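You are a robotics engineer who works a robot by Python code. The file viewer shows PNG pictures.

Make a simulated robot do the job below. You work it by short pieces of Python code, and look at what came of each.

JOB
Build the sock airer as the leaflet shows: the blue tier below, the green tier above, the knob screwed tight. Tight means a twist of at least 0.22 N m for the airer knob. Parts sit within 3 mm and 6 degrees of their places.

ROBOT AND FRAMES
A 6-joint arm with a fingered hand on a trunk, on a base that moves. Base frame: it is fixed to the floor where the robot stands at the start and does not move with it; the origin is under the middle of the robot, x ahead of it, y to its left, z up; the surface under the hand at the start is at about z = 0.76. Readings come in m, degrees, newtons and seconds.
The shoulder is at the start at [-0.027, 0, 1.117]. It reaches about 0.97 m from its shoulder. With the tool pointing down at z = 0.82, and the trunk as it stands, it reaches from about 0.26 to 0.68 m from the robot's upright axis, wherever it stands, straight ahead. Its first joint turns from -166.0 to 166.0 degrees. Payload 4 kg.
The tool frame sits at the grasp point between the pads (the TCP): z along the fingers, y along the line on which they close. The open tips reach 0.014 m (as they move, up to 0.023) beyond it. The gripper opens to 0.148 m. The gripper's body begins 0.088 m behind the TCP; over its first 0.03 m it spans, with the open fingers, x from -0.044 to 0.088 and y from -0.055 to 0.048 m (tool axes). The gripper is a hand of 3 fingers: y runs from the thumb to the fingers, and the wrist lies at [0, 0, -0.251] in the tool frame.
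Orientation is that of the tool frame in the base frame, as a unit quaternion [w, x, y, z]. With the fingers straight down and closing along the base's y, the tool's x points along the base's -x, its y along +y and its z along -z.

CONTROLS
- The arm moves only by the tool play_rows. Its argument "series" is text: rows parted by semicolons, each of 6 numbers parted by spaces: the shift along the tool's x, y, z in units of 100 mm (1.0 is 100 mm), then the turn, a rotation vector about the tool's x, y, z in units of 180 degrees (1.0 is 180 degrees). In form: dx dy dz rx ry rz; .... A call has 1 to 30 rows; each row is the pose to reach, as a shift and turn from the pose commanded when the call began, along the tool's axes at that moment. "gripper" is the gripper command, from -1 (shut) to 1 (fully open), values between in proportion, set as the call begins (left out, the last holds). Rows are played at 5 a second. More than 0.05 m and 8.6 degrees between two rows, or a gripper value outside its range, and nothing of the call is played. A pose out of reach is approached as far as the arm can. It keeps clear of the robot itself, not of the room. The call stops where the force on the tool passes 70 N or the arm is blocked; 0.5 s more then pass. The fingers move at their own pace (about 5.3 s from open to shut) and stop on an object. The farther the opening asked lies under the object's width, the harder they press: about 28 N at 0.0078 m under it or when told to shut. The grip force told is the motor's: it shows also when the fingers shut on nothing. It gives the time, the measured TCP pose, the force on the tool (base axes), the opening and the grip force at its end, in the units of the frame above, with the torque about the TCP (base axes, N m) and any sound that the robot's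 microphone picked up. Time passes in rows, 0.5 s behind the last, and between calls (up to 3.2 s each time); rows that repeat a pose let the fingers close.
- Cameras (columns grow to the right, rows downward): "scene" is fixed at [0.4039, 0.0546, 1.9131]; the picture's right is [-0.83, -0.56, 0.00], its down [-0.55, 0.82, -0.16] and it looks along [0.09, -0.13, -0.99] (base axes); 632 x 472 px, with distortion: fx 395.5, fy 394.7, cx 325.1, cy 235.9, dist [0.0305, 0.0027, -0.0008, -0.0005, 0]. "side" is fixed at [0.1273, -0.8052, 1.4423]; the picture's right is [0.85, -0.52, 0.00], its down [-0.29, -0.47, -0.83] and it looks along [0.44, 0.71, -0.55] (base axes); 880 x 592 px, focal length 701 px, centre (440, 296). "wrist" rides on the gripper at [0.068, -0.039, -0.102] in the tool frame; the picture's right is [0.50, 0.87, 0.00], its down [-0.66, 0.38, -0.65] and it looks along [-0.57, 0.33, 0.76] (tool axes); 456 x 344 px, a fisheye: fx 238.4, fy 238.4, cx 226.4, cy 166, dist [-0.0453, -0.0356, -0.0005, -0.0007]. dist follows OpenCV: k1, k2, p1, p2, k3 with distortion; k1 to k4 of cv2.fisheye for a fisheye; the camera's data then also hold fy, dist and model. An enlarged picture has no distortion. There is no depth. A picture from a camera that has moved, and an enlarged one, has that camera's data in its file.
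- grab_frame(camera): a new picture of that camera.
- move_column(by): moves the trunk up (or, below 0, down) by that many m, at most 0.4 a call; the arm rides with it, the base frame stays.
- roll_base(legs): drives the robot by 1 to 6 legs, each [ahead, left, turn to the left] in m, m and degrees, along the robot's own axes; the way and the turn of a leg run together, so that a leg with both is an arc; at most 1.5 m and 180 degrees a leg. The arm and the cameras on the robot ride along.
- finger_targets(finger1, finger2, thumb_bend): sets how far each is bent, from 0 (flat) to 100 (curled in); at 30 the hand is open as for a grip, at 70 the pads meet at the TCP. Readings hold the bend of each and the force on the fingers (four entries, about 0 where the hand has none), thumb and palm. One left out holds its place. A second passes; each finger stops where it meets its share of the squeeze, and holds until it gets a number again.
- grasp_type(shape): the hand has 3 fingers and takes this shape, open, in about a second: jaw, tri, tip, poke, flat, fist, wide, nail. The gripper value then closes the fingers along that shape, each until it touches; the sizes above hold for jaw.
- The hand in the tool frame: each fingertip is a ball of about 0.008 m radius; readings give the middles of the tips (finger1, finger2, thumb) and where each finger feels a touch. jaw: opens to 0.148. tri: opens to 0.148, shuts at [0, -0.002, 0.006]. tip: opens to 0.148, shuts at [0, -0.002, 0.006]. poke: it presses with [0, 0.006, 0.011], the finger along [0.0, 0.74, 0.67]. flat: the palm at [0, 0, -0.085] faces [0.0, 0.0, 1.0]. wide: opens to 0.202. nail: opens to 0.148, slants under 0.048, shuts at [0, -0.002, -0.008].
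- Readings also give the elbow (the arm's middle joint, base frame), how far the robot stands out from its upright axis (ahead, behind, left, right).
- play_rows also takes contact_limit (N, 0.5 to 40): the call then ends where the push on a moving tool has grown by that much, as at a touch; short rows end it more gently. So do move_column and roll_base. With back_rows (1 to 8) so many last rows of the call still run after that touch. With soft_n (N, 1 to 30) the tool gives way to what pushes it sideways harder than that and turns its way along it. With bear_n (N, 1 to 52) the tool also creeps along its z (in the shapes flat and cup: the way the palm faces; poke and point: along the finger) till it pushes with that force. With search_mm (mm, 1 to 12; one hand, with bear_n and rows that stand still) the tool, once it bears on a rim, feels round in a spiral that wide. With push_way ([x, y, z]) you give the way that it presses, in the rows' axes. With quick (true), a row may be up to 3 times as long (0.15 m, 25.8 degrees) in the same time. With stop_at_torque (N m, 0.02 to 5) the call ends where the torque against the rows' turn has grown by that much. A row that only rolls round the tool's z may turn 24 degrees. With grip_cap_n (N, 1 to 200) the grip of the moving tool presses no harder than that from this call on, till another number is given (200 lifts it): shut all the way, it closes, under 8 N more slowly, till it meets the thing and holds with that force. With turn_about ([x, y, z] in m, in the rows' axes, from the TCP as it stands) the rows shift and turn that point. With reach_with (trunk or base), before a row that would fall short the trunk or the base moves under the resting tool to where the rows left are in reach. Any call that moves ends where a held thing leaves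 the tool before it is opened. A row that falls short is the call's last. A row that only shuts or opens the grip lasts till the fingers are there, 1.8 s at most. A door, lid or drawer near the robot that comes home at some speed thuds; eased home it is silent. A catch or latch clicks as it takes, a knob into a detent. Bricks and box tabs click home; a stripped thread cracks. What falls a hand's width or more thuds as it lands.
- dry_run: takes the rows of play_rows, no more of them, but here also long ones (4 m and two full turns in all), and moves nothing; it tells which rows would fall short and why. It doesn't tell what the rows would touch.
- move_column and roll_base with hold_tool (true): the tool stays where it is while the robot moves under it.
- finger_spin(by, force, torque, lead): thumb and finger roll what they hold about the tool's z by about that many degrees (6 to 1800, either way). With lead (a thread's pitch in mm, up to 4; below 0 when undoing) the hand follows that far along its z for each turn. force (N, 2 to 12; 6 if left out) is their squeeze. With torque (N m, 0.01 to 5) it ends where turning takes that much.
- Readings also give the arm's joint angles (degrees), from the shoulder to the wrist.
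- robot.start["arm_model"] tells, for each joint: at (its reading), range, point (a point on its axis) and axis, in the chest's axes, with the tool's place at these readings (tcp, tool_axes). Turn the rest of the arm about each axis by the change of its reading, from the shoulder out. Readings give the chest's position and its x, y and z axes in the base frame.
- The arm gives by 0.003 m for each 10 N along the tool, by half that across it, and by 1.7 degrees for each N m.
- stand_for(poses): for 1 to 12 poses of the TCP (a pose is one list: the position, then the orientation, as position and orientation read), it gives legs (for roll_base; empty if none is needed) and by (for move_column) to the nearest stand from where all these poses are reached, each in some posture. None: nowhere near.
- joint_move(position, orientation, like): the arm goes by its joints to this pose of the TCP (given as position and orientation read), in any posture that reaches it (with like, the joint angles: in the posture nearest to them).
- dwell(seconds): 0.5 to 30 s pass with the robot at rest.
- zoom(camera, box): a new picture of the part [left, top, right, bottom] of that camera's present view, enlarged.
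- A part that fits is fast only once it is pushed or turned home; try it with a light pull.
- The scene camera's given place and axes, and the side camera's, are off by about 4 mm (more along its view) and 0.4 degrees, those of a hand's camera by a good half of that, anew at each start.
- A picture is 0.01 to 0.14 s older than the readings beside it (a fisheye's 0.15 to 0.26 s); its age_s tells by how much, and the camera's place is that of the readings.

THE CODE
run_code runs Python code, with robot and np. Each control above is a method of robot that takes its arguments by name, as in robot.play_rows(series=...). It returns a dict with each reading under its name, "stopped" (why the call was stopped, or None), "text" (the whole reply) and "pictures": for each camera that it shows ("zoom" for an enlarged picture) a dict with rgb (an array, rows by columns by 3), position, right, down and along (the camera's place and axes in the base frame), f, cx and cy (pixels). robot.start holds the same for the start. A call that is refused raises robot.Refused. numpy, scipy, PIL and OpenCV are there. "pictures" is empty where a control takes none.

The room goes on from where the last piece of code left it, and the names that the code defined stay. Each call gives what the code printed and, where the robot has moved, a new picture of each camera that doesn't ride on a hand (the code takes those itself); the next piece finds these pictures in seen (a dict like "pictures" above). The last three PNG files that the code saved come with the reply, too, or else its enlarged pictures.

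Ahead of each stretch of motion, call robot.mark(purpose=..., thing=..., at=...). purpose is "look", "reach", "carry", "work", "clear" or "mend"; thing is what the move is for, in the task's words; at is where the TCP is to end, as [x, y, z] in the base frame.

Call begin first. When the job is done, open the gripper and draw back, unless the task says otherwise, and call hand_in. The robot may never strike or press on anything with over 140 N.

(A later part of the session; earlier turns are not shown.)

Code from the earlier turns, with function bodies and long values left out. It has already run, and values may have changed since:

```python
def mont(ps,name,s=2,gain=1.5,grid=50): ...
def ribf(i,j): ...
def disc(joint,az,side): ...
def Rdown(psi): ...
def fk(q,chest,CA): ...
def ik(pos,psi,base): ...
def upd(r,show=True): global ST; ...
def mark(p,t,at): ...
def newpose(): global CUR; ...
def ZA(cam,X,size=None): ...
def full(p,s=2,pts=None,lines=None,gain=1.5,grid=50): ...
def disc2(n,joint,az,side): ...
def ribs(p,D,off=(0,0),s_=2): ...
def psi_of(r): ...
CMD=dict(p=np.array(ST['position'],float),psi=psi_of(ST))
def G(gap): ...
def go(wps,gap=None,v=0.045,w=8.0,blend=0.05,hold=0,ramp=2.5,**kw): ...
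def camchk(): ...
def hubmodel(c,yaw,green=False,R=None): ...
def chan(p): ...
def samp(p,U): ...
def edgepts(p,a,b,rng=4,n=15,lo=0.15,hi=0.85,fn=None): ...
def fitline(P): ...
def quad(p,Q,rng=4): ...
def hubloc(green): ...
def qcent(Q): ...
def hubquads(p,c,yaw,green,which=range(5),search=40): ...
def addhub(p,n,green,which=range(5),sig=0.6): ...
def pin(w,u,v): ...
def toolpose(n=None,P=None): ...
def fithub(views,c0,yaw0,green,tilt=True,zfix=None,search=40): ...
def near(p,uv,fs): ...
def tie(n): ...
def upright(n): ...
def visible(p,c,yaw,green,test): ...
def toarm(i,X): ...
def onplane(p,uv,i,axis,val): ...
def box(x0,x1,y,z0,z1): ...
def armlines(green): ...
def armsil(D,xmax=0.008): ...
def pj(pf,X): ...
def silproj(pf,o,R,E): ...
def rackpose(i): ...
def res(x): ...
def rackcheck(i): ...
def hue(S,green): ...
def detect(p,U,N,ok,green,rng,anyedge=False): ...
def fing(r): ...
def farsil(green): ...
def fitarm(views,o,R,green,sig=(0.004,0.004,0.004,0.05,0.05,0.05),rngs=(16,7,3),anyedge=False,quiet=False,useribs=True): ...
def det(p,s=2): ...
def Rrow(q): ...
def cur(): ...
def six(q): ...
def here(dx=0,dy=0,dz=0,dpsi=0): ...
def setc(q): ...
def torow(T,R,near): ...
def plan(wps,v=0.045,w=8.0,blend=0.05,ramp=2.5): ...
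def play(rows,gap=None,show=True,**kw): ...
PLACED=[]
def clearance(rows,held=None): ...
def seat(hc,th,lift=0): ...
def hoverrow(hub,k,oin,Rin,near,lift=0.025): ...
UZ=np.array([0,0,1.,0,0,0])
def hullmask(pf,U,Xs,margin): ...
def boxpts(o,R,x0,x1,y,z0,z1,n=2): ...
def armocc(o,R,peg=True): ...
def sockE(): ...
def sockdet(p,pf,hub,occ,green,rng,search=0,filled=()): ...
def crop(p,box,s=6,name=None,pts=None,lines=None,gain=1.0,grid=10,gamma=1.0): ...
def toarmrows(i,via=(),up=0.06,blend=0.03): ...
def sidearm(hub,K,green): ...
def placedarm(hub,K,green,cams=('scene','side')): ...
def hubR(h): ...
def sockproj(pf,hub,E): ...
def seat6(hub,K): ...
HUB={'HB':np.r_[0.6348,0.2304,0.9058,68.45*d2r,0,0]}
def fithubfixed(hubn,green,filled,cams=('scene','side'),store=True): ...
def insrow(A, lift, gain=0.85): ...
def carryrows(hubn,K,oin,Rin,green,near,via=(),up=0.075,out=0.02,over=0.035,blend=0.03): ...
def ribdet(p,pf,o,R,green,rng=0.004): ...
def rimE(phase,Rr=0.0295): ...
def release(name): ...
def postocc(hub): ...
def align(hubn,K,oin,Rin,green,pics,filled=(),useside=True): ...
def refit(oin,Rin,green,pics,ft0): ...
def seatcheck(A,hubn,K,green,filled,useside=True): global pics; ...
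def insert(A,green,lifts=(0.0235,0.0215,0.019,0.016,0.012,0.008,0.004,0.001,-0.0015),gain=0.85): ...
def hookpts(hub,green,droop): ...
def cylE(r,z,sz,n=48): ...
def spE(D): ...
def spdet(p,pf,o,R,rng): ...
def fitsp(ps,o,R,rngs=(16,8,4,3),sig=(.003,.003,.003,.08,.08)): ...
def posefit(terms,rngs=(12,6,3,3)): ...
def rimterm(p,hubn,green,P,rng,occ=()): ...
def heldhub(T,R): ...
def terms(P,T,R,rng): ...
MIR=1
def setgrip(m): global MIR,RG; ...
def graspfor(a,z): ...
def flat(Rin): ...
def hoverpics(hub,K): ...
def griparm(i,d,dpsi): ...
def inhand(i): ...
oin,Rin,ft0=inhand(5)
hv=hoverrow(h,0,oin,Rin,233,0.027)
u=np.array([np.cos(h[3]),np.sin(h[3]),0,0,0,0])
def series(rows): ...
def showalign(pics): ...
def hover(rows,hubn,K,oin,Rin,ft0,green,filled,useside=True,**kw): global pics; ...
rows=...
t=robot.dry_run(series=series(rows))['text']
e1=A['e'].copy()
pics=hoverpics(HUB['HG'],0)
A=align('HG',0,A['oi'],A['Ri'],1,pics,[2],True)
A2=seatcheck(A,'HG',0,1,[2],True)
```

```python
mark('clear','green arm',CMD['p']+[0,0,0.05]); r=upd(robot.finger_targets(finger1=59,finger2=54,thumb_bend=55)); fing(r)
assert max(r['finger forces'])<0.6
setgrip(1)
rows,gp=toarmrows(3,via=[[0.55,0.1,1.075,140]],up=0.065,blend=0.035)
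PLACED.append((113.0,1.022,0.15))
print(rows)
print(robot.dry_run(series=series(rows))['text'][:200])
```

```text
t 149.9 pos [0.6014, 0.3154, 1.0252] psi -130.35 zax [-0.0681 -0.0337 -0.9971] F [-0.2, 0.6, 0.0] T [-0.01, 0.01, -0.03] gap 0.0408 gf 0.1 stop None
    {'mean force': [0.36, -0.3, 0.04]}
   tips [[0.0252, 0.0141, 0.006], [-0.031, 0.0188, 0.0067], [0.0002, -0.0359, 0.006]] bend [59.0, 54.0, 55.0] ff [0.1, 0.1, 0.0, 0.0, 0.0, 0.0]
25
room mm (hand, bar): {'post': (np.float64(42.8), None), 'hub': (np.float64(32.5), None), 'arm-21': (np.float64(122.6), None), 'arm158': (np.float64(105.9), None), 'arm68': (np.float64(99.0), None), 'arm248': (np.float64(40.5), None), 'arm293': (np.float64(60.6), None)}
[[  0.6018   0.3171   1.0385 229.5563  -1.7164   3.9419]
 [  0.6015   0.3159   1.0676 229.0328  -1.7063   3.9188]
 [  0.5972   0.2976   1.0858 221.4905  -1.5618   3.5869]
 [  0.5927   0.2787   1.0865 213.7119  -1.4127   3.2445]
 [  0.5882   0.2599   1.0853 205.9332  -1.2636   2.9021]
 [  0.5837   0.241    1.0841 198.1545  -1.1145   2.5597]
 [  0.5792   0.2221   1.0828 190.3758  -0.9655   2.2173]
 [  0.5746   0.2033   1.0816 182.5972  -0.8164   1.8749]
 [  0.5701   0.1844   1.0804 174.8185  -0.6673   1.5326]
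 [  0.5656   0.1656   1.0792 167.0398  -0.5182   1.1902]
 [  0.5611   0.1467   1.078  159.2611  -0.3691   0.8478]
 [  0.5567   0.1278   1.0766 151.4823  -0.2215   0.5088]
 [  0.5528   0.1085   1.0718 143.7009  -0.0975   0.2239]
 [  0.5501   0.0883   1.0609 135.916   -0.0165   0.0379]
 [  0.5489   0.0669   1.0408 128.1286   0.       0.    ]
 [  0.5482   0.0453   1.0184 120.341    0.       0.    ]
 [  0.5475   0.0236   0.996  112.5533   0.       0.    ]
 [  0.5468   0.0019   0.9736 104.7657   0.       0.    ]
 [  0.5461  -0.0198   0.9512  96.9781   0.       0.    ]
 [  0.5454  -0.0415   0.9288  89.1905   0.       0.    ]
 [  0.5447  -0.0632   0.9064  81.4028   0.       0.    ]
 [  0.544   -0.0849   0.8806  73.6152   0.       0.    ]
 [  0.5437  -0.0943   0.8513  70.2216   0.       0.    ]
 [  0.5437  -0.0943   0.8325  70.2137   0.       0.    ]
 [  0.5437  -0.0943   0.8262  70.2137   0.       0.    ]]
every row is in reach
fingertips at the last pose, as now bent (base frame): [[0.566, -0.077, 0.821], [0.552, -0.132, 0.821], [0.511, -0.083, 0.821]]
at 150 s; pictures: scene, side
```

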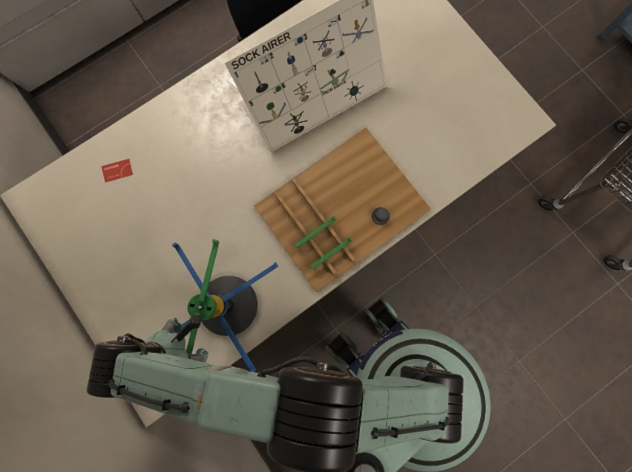

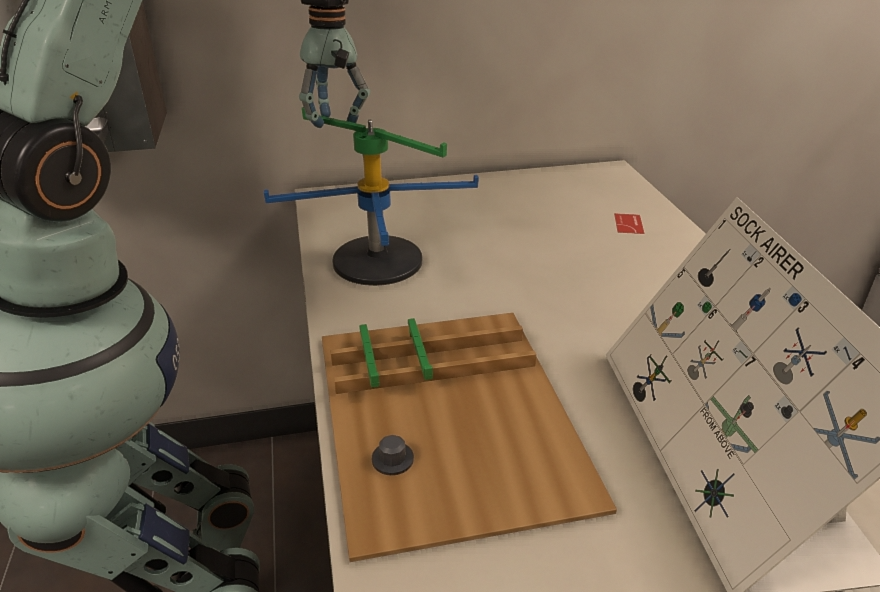

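```python
mark('reach','green arm',gp)
r=play(rows,gap=0.028,grip_cap_n=14); assert not r['stopped']
upd(robot.dwell(seconds=0.5),False)
d,dpsi,qa=rackcheck(3)
HUB['HG']=A2['hub'].copy(); HUB['HG'][:3]=[0.6356,0.2287,1.0122]
fithubfixed('HG',1,[2,0])
mont([full(qa,s=2),full(ZA('side',HUB['HG'][:3]),s=1)],'a.png')
```

```text
t 155.3 pos [0.5461, -0.0959, 0.8265] psi 70.21 zax [ 0.  0. -1.] F [0.0, 0.1, 0.0] T [0.0, 0.01, -0.01] gap 0.0285 gf 0.1 stop None
    meas-cmd mm [ 2.3822 -1.5726  0.2641] J [11.2, 33.0, 0.0, 114.2, 3.8, 24.8, -9.9] chest z 1.1211 ff [0.0, 0.0, 0.1, 0.0, 0.0, 0.1]
  arm fit n [[39, 13, 5, 12], [29, 0, 0, 0]] ribs [(0, 0.1), (0, -0.3), (1, 1.1), (2, 1.8)] med px 0.10 d mm [ 0.6297 -0.4904  1.3585] deg [-0.0008  0.0002 -0.0584]
to grasp mm [ -0.66     1.4579 -22.57  ] dpsi -0.05
HG n [85, 35] [0.6352 0.2291 1.0121] d mm [-0.4077  0.3997 -0.1173] yaw,tilt [112.942   -0.1458  -0.1238]
at 156 s; pictures: scene, side, a.png
```

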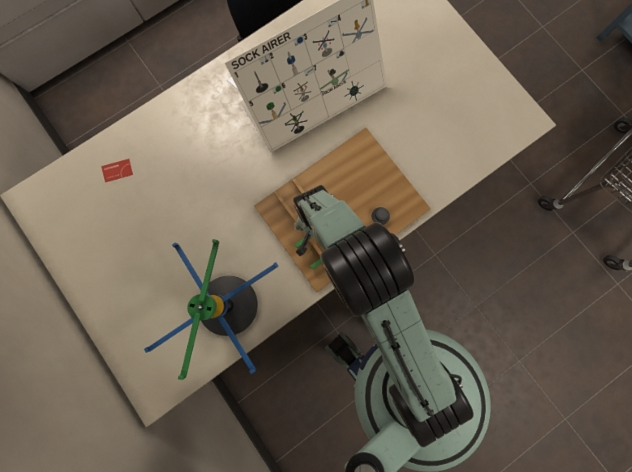

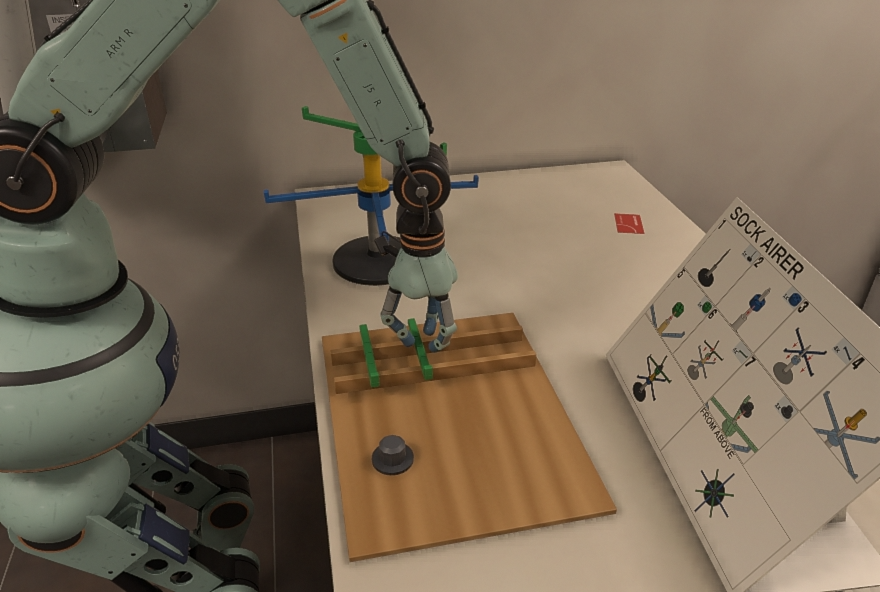

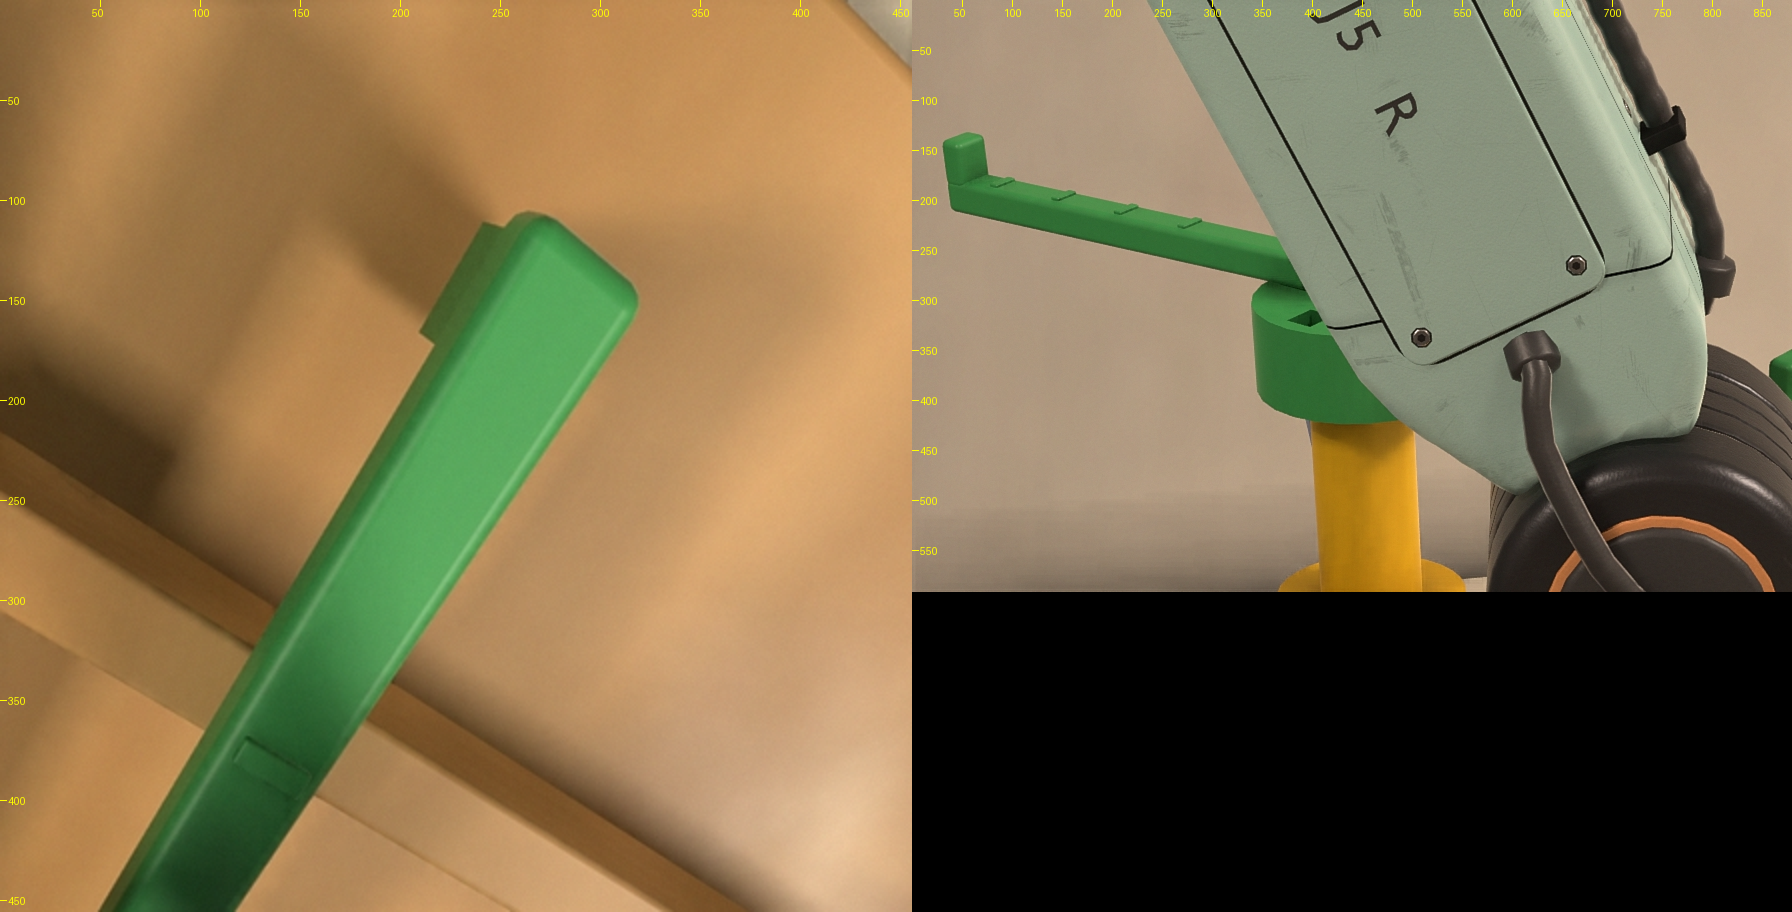

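```python
d[2]=-0.022
oin,Rin,ft0=griparm(3,d,dpsi)
rows=carryrows('HG',-1,oin,flat(Rin),1,203,via=[[0.60,0.02,1.085,130],[0.68,0.17,1.115,178]],up=0.09,out=0.008,over=0.05,blend=[0.03,0.07,0.07,0.03])
print(rows); print(robot.dry_run(series=series(rows))['text'][:200])
```

```text
t 157.2 pos [0.5455, -0.0945, 0.805] psi 70.21 zax [ 0.  0. -1.] F [-0.6, 0.4, 1.1] T [-0.04, 0.01, -0.02] gap 0.0285 gf 0.2 stop None
    {'touch': [None, [-0.0277, 0.0101, 0.0114], None]}
    meas-cmd mm [ 2.4422 -1.6305  0.7641] J [11.0, 35.9, 0.0, 113.9, 4.2, 22.1, -10.2] chest z 1.1211 ff [0.0, 0.3, 0.0, 0.0, 0.0, 0.0]
t 158.4 pos [0.5456, -0.0945, 0.805] psi 70.21 zax [ 0.0028 -0.0005 -1.    ] F [-0.4, 0.7, 0.3] T [-0.01, 0.02, 0.01] gap 0.0133 gf 12.7 stop None
    {'mean force': [-0.1, 0.12, -0.08], 'touch': [[0.0167, 0.0058, 0.006], [-0.0165, 0.0067, 0.0059], [-0.0002, -0.0055, 0.0072]]}
   tips [[0.0172, 0.0118, 0.0054], [-0.0172, 0.0118, 0.0058], [0.0005, -0.0114, 0.0065]] bend [63.0, 63.0, 69.0] ff [6.4, 6.3, 0.0, 0.0, 13.0, 0.0]
  arm fit n [[40, 13, 12, 10], [20, 0, 0, 0]] ribs [(0, -0.6), (1, -0.0), (2, 0.2), (3, 0.1)] med px 0.10 d mm [-0.2642  0.1611  0.8104] deg [-0.2758 -0.1582  0.3902]
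in hand [0.0318 0.0002 0.0013] [ 0.2758 -0.1582 -0.3902]
22 [  0.7204   0.2665   1.0488 202.5518   0.       0.    ]
room mm (hand, bar): {'post': (np.float64(53.5), np.float64(8.1)), 'hub': (np.float64(45.1), np.float64(6.8)), 'arm-21': (np.float64(125.3), np.float64(103.0)), 'arm158': (np.float64(142.7), np.float64(107.3)), 'arm68': (np.float64(123.0), np.float64(102.5)), 'arm248': (np.float64(52.8), np.float64(27.1)), 'arm293': (np.float64(55.4), np.float64(18.8)), 'arm113': (np.float64(59.0), np.float64(15.8))}
[[  0.5431  -0.0929   0.8191  70.1605   0.       0.    ]
 [  0.5431  -0.0929   0.8489  70.1605   0.       0.    ]
 [  0.5449  -0.0891   0.8931  72.1439   0.       0.    ]
 [  0.5523  -0.0745   0.9253  79.9084   0.       0.    ]
 [  0.5599  -0.0595   0.9506  87.847    0.       0.    ]
 [  0.5674  -0.0445   0.9759  95.7857   0.       0.    ]
 [  0.575   -0.0296   1.0012 103.7243   0.       0.    ]
 [  0.5826  -0.0146   1.0265 111.6629   0.       0.    ]
 [  0.5907   0.0015   1.0495 119.6016   0.       0.    ]
 [  0.6002   0.0198   1.068  127.5402   0.       0.    ]
 [  0.6109   0.0401   1.0822 135.4789   0.       0.    ]
 [  0.6227   0.0625   1.0922 143.4175   0.       0.    ]
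 [  0.6356   0.0867   1.0983 151.3561   0.       0.    ]
 [  0.6488   0.1116   1.1033 159.2948   0.       0.    ]
 [  0.6622   0.137    1.1074 167.2334   0.       0.    ]
 [  0.676    0.1637   1.1098 175.172    0.       0.    ]
 [  0.6903   0.1921   1.1098 183.1107   0.       0.    ]
 [  0.7054   0.223    1.1064 191.0493   0.       0.    ]
 [  0.7205   0.2551   1.0994 198.9879   0.       0.    ]
 [  0.7241   0.2681   1.074  202.5507   0.       0.    ]
 [  0.7213   0.2669   1.0551 202.5518   0.       0.    ]
 [  0.7204   0.2665   1.0488 202.5518   0.       0.    ]]
every row is in reach
fingertips at the last pose, as now bent (base frame): [[0.7, 0.27, 1.043], [0.732, 0.283, 1.043], [0.725, 0.255, 1.042]]
at 158 s; pictures: scene, side, b.png
```

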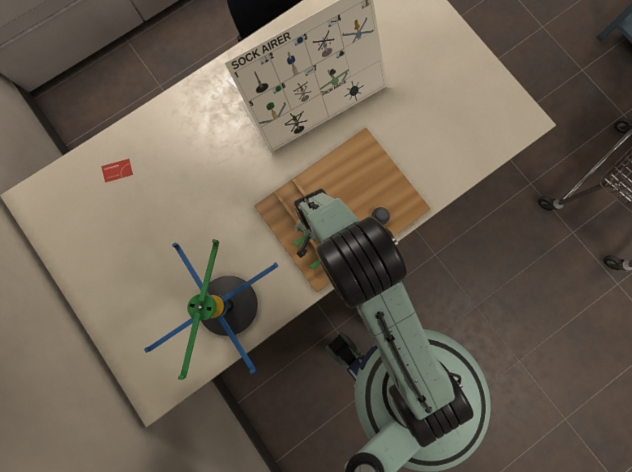

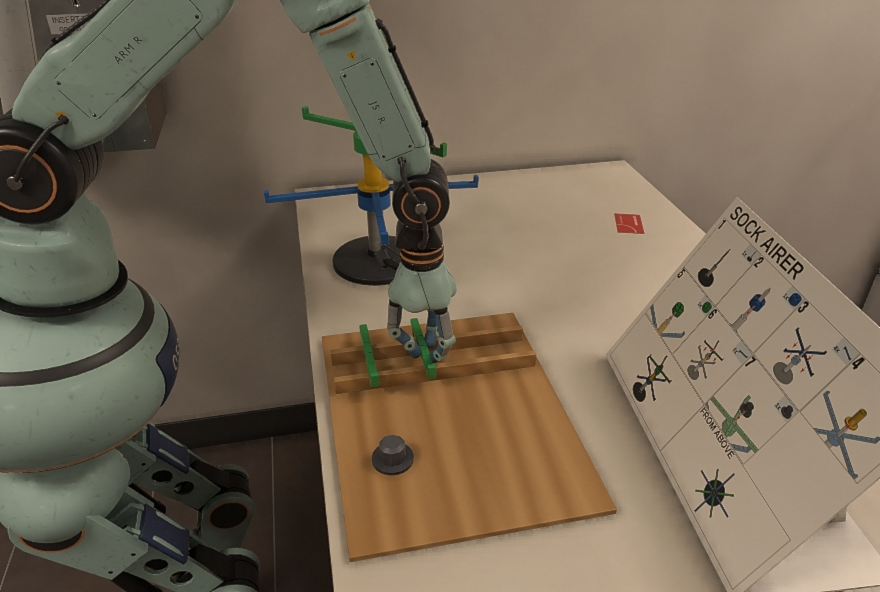

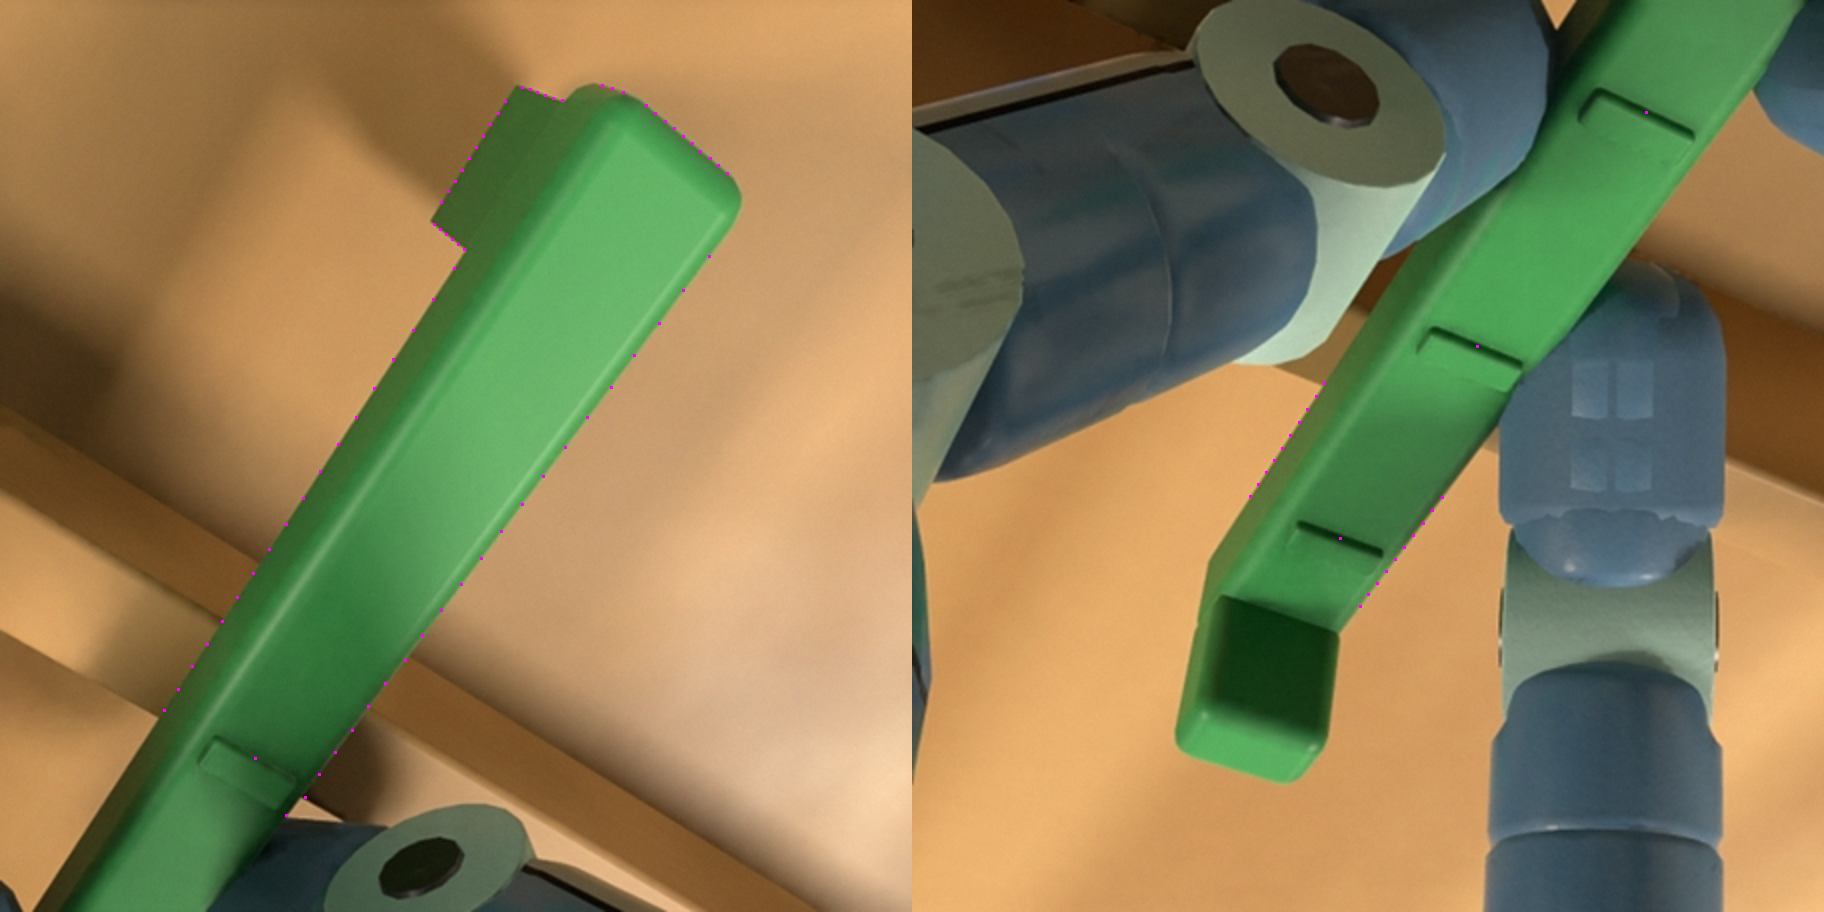

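```python
rows=carryrows('HG',-1,oin,flat(Rin),1,203,via=[[0.60,0.015,1.09,130],[0.68,0.17,1.115,178]],up=0.11,out=0.008,over=0.05,blend=[0.03,0.07,0.07,0.03])
A=hover(rows,'HG',-1,oin,Rin,ft0,1,[2,0],True)
```

```text
23 [  0.7204   0.2665   1.0488 202.5518   0.       0.    ]
room mm (hand, bar): {'post': (np.float64(53.5), np.float64(8.1)), 'hub': (np.float64(45.1), np.float64(6.8)), 'arm-21': (np.float64(125.3), np.float64(103.0)), 'arm158': (np.float64(142.7), np.float64(107.3)), 'arm68': (np.float64(123.0), np.float64(102.5)), 'arm248': (np.float64(52.8), np.float64(35.8)), 'arm293': (np.float64(57.5), np.float64(18.8)), 'arm113': (np.float64(59.0), np.float64(15.8))}
t 163.3 pos [0.7192, 0.2668, 1.0501] psi -157.40 zax [ 0.002   0.0004 -1.    ] F [0.5, -0.4, 0.0] T [0.03, 0.0, -0.04] gap 0.0127 gf 14.4 stop None
    {'touch': [[0.0174, 0.0057, 0.0052], [-0.0171, 0.0067, 0.0062], [-0.0003, -0.0064, 0.0075]]}
    meas-cmd mm [-1.1503  0.263   1.2593] J [-32.1, 32.0, 0.0, 71.4, -4.5, 69.8, -94.3] chest z 1.1211 ff [7.4, 7.1, 0.0, 0.0, 14.7, 0.0]
   tips [[0.0173, 0.012, 0.0071], [-0.0172, 0.0118, 0.0058], [0.0008, -0.0097, 0.0057]] bend [63.0, 63.0, 69.0] ff [7.5, 7.2, 0.1, 0.1, 14.6, 0.0]
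  bar [27, 20] [0, 1, 2, 3] [ 0.0896 -0.8618  0.1303] [-1.1642 -0.7565 -0.1064]
  roll peaks [(-2.7, 10), (-0.7, 73)]
  n/med [(59, 0.21), (20, 0.1), (70, 0.14), (35, 0.15), (55, 0.05), (28, 0.07), (48, 0.1), (16, 0.21)] hand-cmd mm [-1.6911 -0.9199  0.4041] hub d [-0.0703 -0.0761 -0.0445] [112.9495  -0.0283   0.0997] slip [-0.1466 -0.0665  0.1858] [ 0.0083 -0.0399 -0.0135]
  peg off (radial, across, up) mm [-1.282   1.3127 25.333 ] roll pitch yaw [-0.8775 -1.1488 -0.1522]
at 164 s; pictures: scene, side, a.png
```

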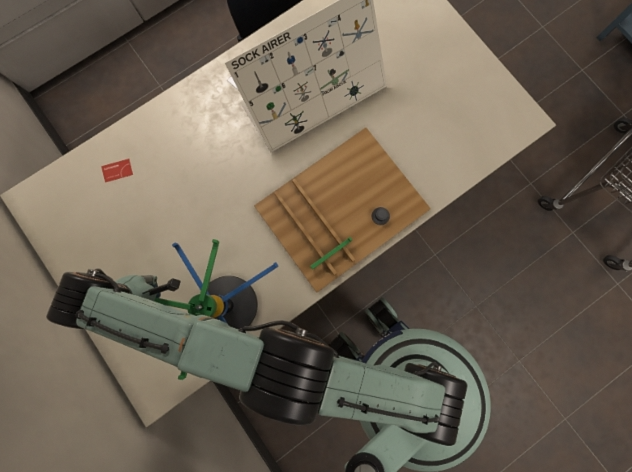

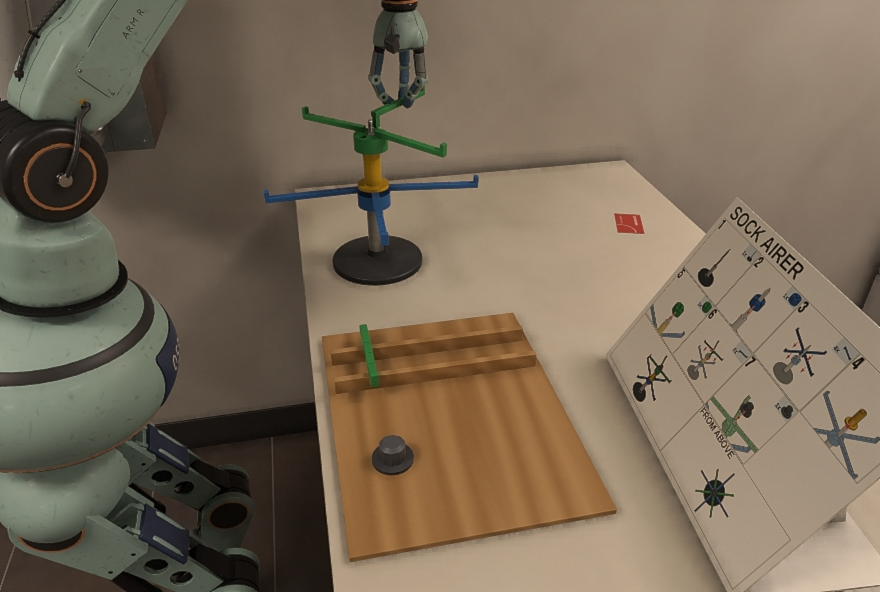

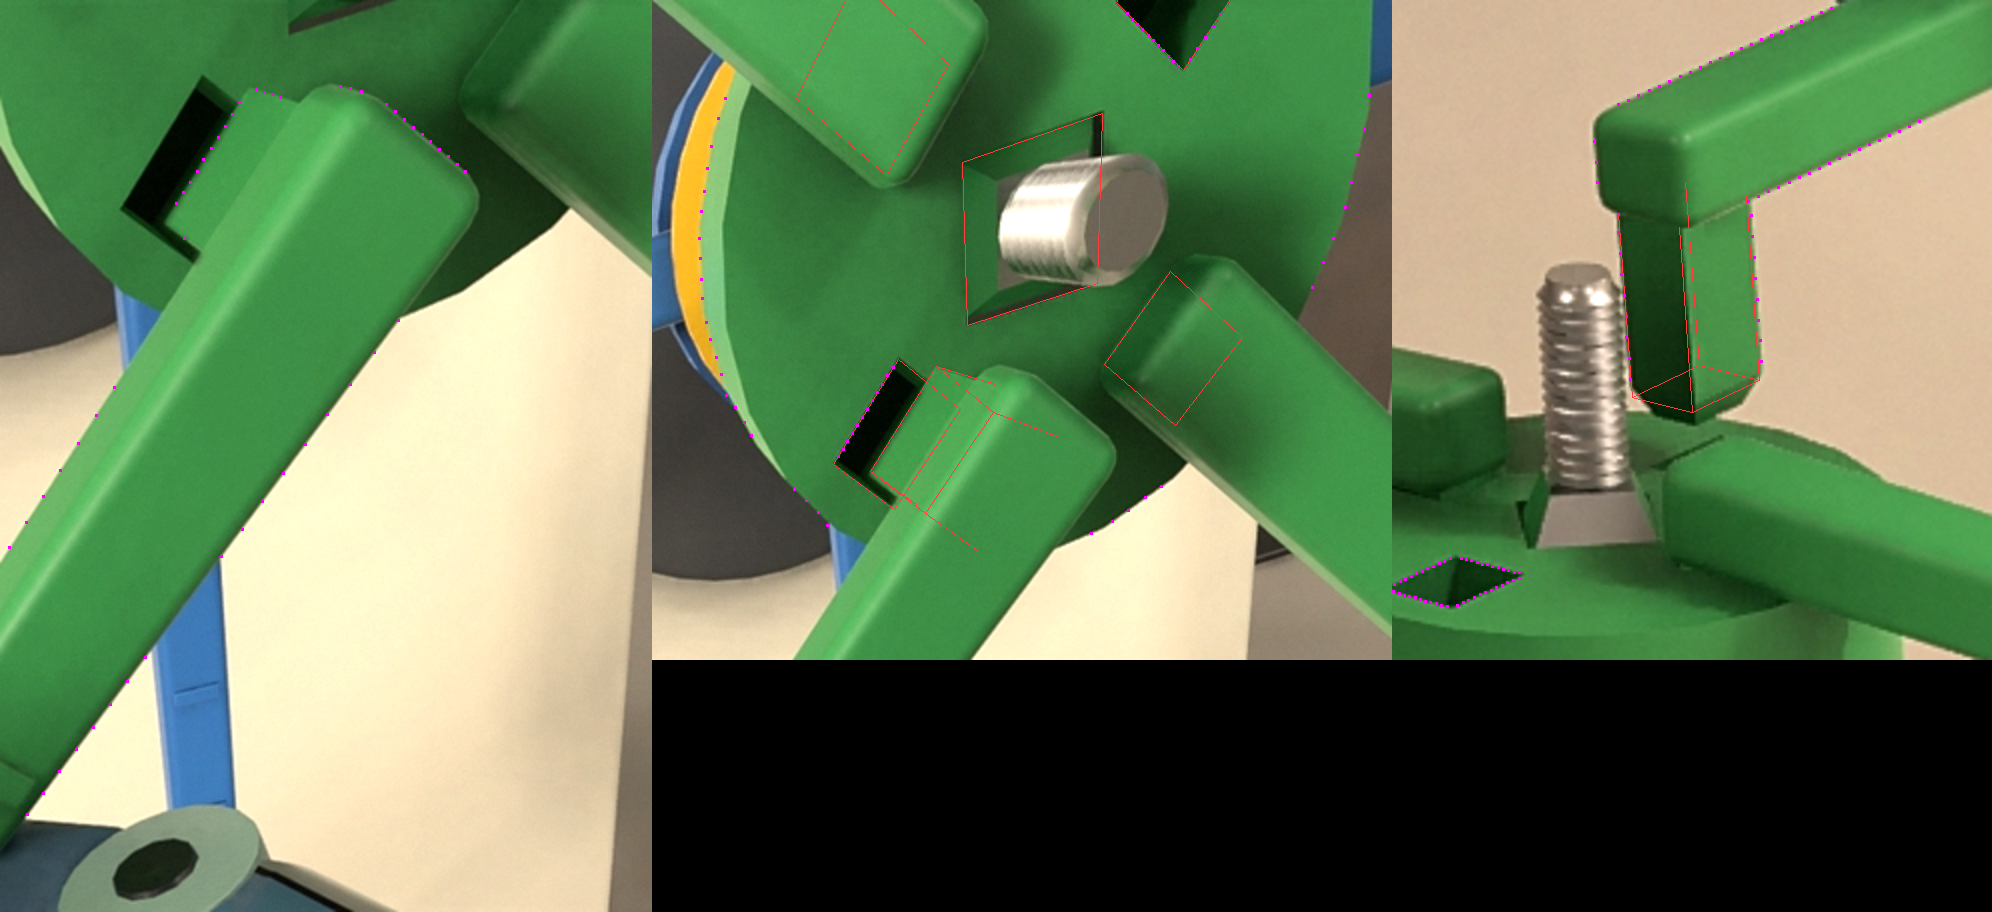

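```python
r=insert(A,1)
upd(robot.dwell(seconds=0.5),False)
A2=seatcheck(A,'HG',-1,1,[2,0],True)
```

```text
[ 0.0022 -0.0007 -0.0031  0.1511 -0.7404  0.9808]
room mm (hand, bar): {'post': (np.float64(44.7), np.float64(7.8)), 'hub': (np.float64(32.3), np.float64(-5.0)), 'arm-21': (np.float64(99.4), np.float64(75.6)), 'arm158': (np.float64(121.6), np.float64(82.1)), 'arm68': (np.float64(98.1), np.float64(75.5)), 'arm248': (np.float64(123.8), np.float64(82.2)), 'arm293': (np.float64(59.0), np.float64(16.2)), 'arm113': (np.float64(49.1), np.float64(15.3))}
t 166.0 pos [0.7215, 0.2656, 1.0215] psi -157.15 zax [-0.0188  0.0023 -0.9998] F [0.2, -0.4, 0.3] T [-0.02, 0.04, -0.01] gap 0.0127 gf 14.5 stop None
    {'touch': [[0.017, 0.0067, 0.0062], [-0.0164, 0.0065, 0.0062], [0.0, -0.0067, 0.0069]]}
    meas-cmd mm [-1.014  -0.2319  0.6147] J [-31.5, 34.5, 0.0, 71.5, -4.0, 68.1, -95.2] chest z 1.1211 ff [7.5, 7.1, 0.0, 0.0, 14.6, 0.0]
  n/med [(42, 0.12), (20, 0.18), (48, 0.16), (37, 0.18), (55, 0.06), (3, 0.41), (48, 0.07), (16, 0.16)] hand-cmd mm [-0.8873 -0.9523  0.4662] hub d [ 0.6447 -0.1065 -0.0246] [112.7718  -0.0862   0.4253] slip [ 0.0128 -0.0017  0.0513] [-0.0718  1.2231  0.0189]
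  peg off (radial, across, up) mm [-0.328  -0.3295  0.4835] roll pitch yaw [-0.4115  0.7947  0.3632]
at 167 s; pictures: scene, side, a.png
```

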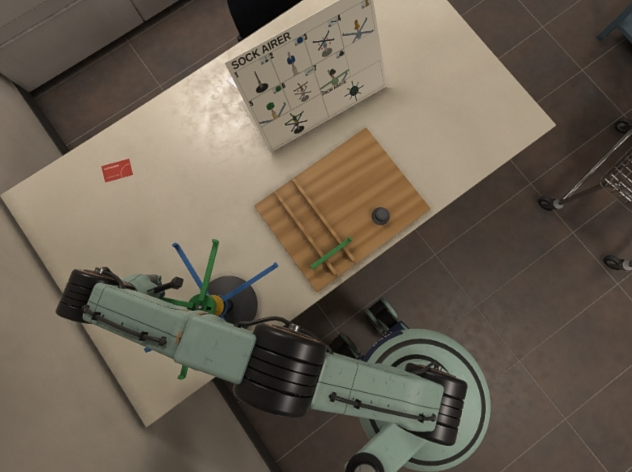

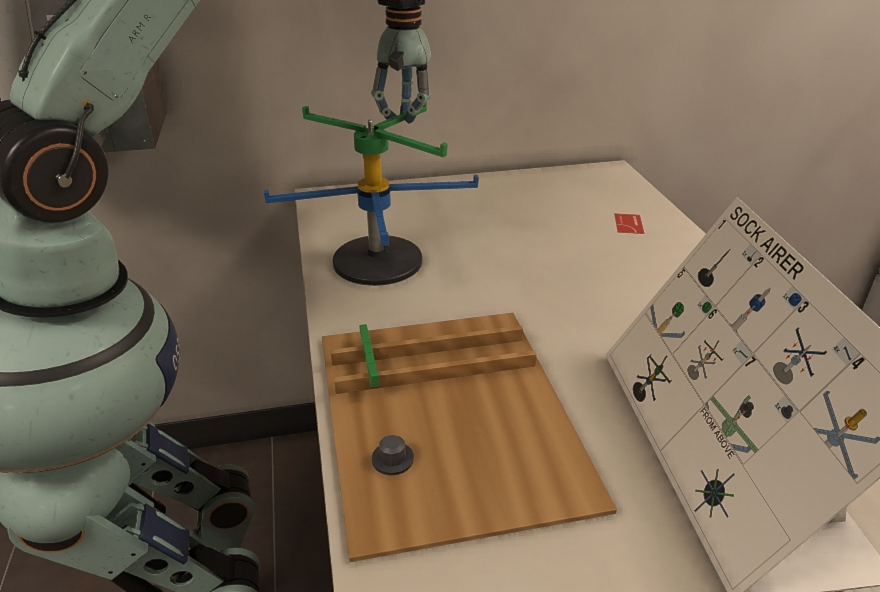

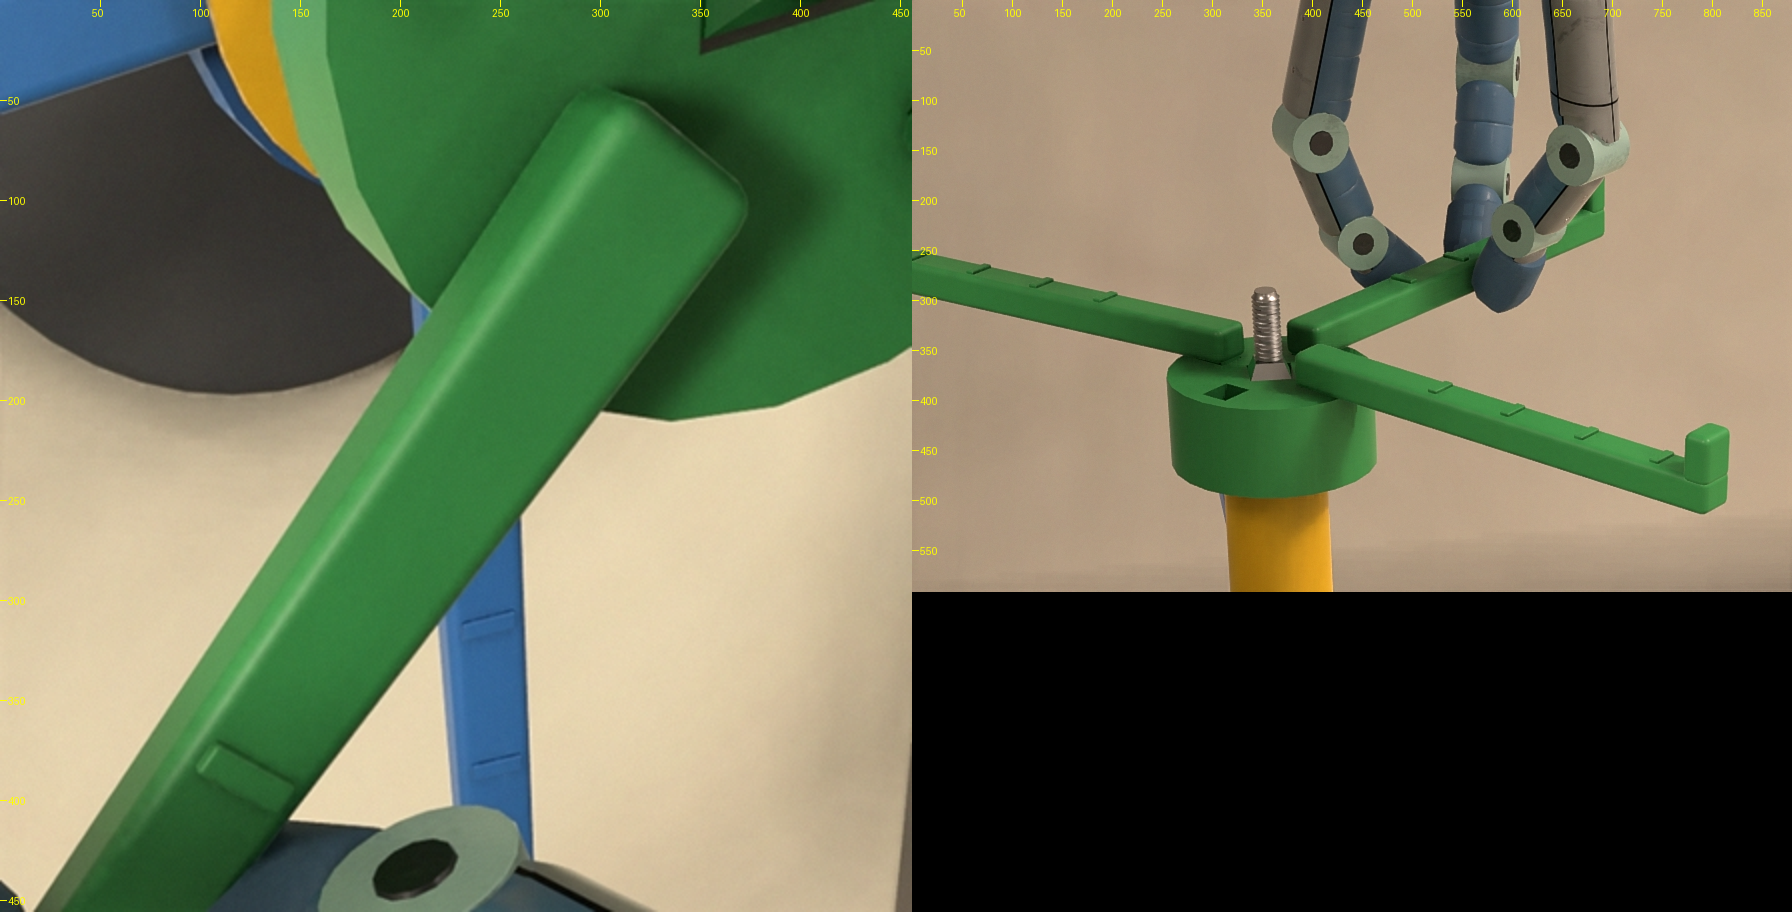

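```python
r=release('green arm'); assert max(r['finger forces'])<0.6
OFF_RACK=np.array([0.0012,-0.0015,-0.0003])
rows,gp=toarmrows(1,via=[[0.58,0.06,1.08,130]],up=0.065,blend=0.035)
PLACED.append((23.0,1.022,0.15))
print(rows)
t=robot.dry_run(series=series(rows))['text']; print(t[:200])
```

```text
t 167.7 pos [0.7215, 0.2656, 1.0215] psi -157.15 zax [-0.0188  0.0023 -0.9998] F [-0.2, 0.4, -0.5] T [-0.01, 0.01, 0.03] gap 0.037 gf 0.0 stop None
    {'mean force': [-0.01, -0.15, -0.08]}
   tips [[0.0323, 0.0185, 0.0057], [-0.0318, 0.0182, 0.0056], [-0.0003, -0.0227, 0.0056]] bend [54.0, 54.0, 62.0] ff [0.1, 0.0, 0.0, 0.0, 0.0, 0.0]
22
room mm (hand, bar): {'post': (np.float64(37.7), None), 'hub': (np.float64(32.3), None), 'arm-21': (np.float64(99.4), None), 'arm158': (np.float64(121.6), None), 'arm68': (np.float64(98.1), None), 'arm248': (np.float64(54.1), None), 'arm293': (np.float64(43.1), None), 'arm113': (np.float64(49.1), None)}
[[  0.7225   0.2658   1.0352 202.7035  -0.7281   0.8779]
 [  0.7219   0.2649   1.0639 202.3794  -0.7249   0.8739]
 [  0.7082   0.2452   1.0845 195.4155  -0.6551   0.7899]
 [  0.6932   0.2235   1.0847 187.7601  -0.5785   0.6974]
 [  0.6782   0.2019   1.0841 180.1046  -0.5018   0.605 ]
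 [  0.6632   0.1802   1.0834 172.4492  -0.4251   0.5126]
 [  0.6482   0.1585   1.0828 164.7937  -0.3485   0.4201]
 [  0.6332   0.1368   1.0822 157.1383  -0.2718   0.3277]
 [  0.6182   0.1152   1.0816 149.4828  -0.1951   0.2352]
 [  0.6032   0.0935   1.081  141.8274  -0.1184   0.1428]
 [  0.5883   0.0723   1.0779 134.1718  -0.0492   0.0593]
 [  0.5738   0.0531   1.0655 126.5157  -0.0074   0.0089]
 [  0.5598   0.0364   1.0417 118.8593   0.       0.    ]
 [  0.546    0.0201   1.0153 111.2029   0.       0.    ]
 [  0.5321   0.0039   0.989  103.5465   0.       0.    ]
 [  0.5183  -0.0124   0.9627  95.8901   0.       0.    ]
 [  0.5044  -0.0286   0.9363  88.2337   0.       0.    ]
 [  0.4906  -0.0449   0.91    80.5773   0.       0.    ]
 [  0.4768  -0.0611   0.88    72.9544   0.       0.    ]
 [  0.4716  -0.0671   0.8505  70.0942   0.       0.    ]
 [  0.4716  -0.0671   0.8321  70.09     0.       0.    ]
 [  0.4716  -0.0671   0.8259  70.09     0.       0.    ]]
every row is in reach
fingertips at the last pose, as now bent (base frame): [[0.5, -0.045, 0.82], [0.479, -0.105, 0.82], [0.451, -0.061, 0.82]]
at 168 s; pictures: scene, side
```

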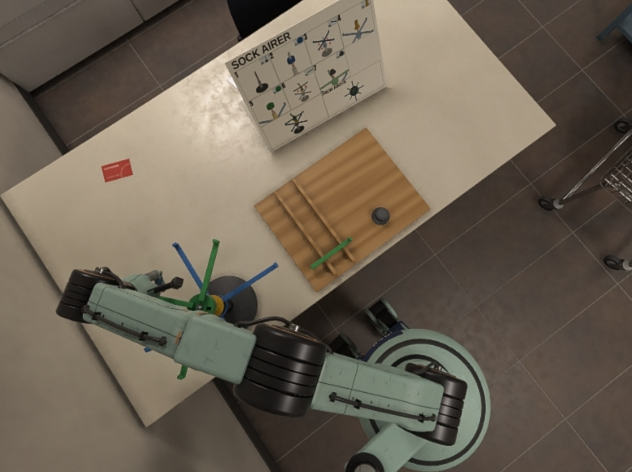

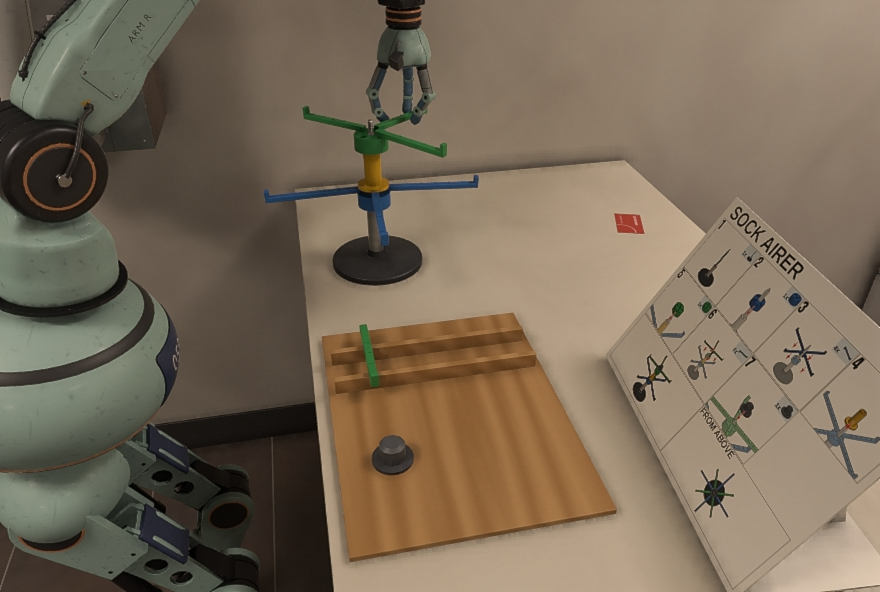

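```python
mark('reach','green arm',gp)
r=play(rows,gap=0.028); assert not r['stopped']
upd(robot.dwell(seconds=0.5),False)
d,dpsi,qa=rackcheck(1)
HUB['HG']=A2['hub'].copy()
fithubfixed('HG',1,[2,0,-1],cams=('scene',))
mont([full(qa,s=2),full(ZA('scene',HUB['HG'][:3]),s=1)],'a.png')
```

```text
t 172.5 pos [0.4738, -0.0689, 0.8263] psi 70.21 zax [ 0.0005  0.0028 -1.    ] F [-0.3, -0.2, 0.5] T [-0.01, 0.0, -0.01] gap 0.0275 gf 0.1 stop None
    meas-cmd mm [ 2.1909 -1.757   0.3641] J [12.3, 27.7, 0.0, 129.0, 7.0, 15.6, -14.4] chest z 1.1211 ff [0.0, 0.1, 0.1, 0.0, 0.0, 0.0]
  arm fit n [[38, 13, 10, 10], [30, 0, 0, 0]] ribs [(0, 2.5), (0, 3.4), (1, -0.0), (2, 0.3)] med px 0.24 d mm [1.3798 0.1732 0.9744] deg [-0.0009 -0.0001  0.1622]
to grasp mm [ -0.0556  -0.6351 -21.8104] dpsi 0.02
HG n [48] [0.6359 0.2289 1.012 ] d mm [ 0.031  -0.0674 -0.0556] yaw,tilt [112.4271  -0.365    0.6348]
at 173 s; pictures: scene, side, a.png
```

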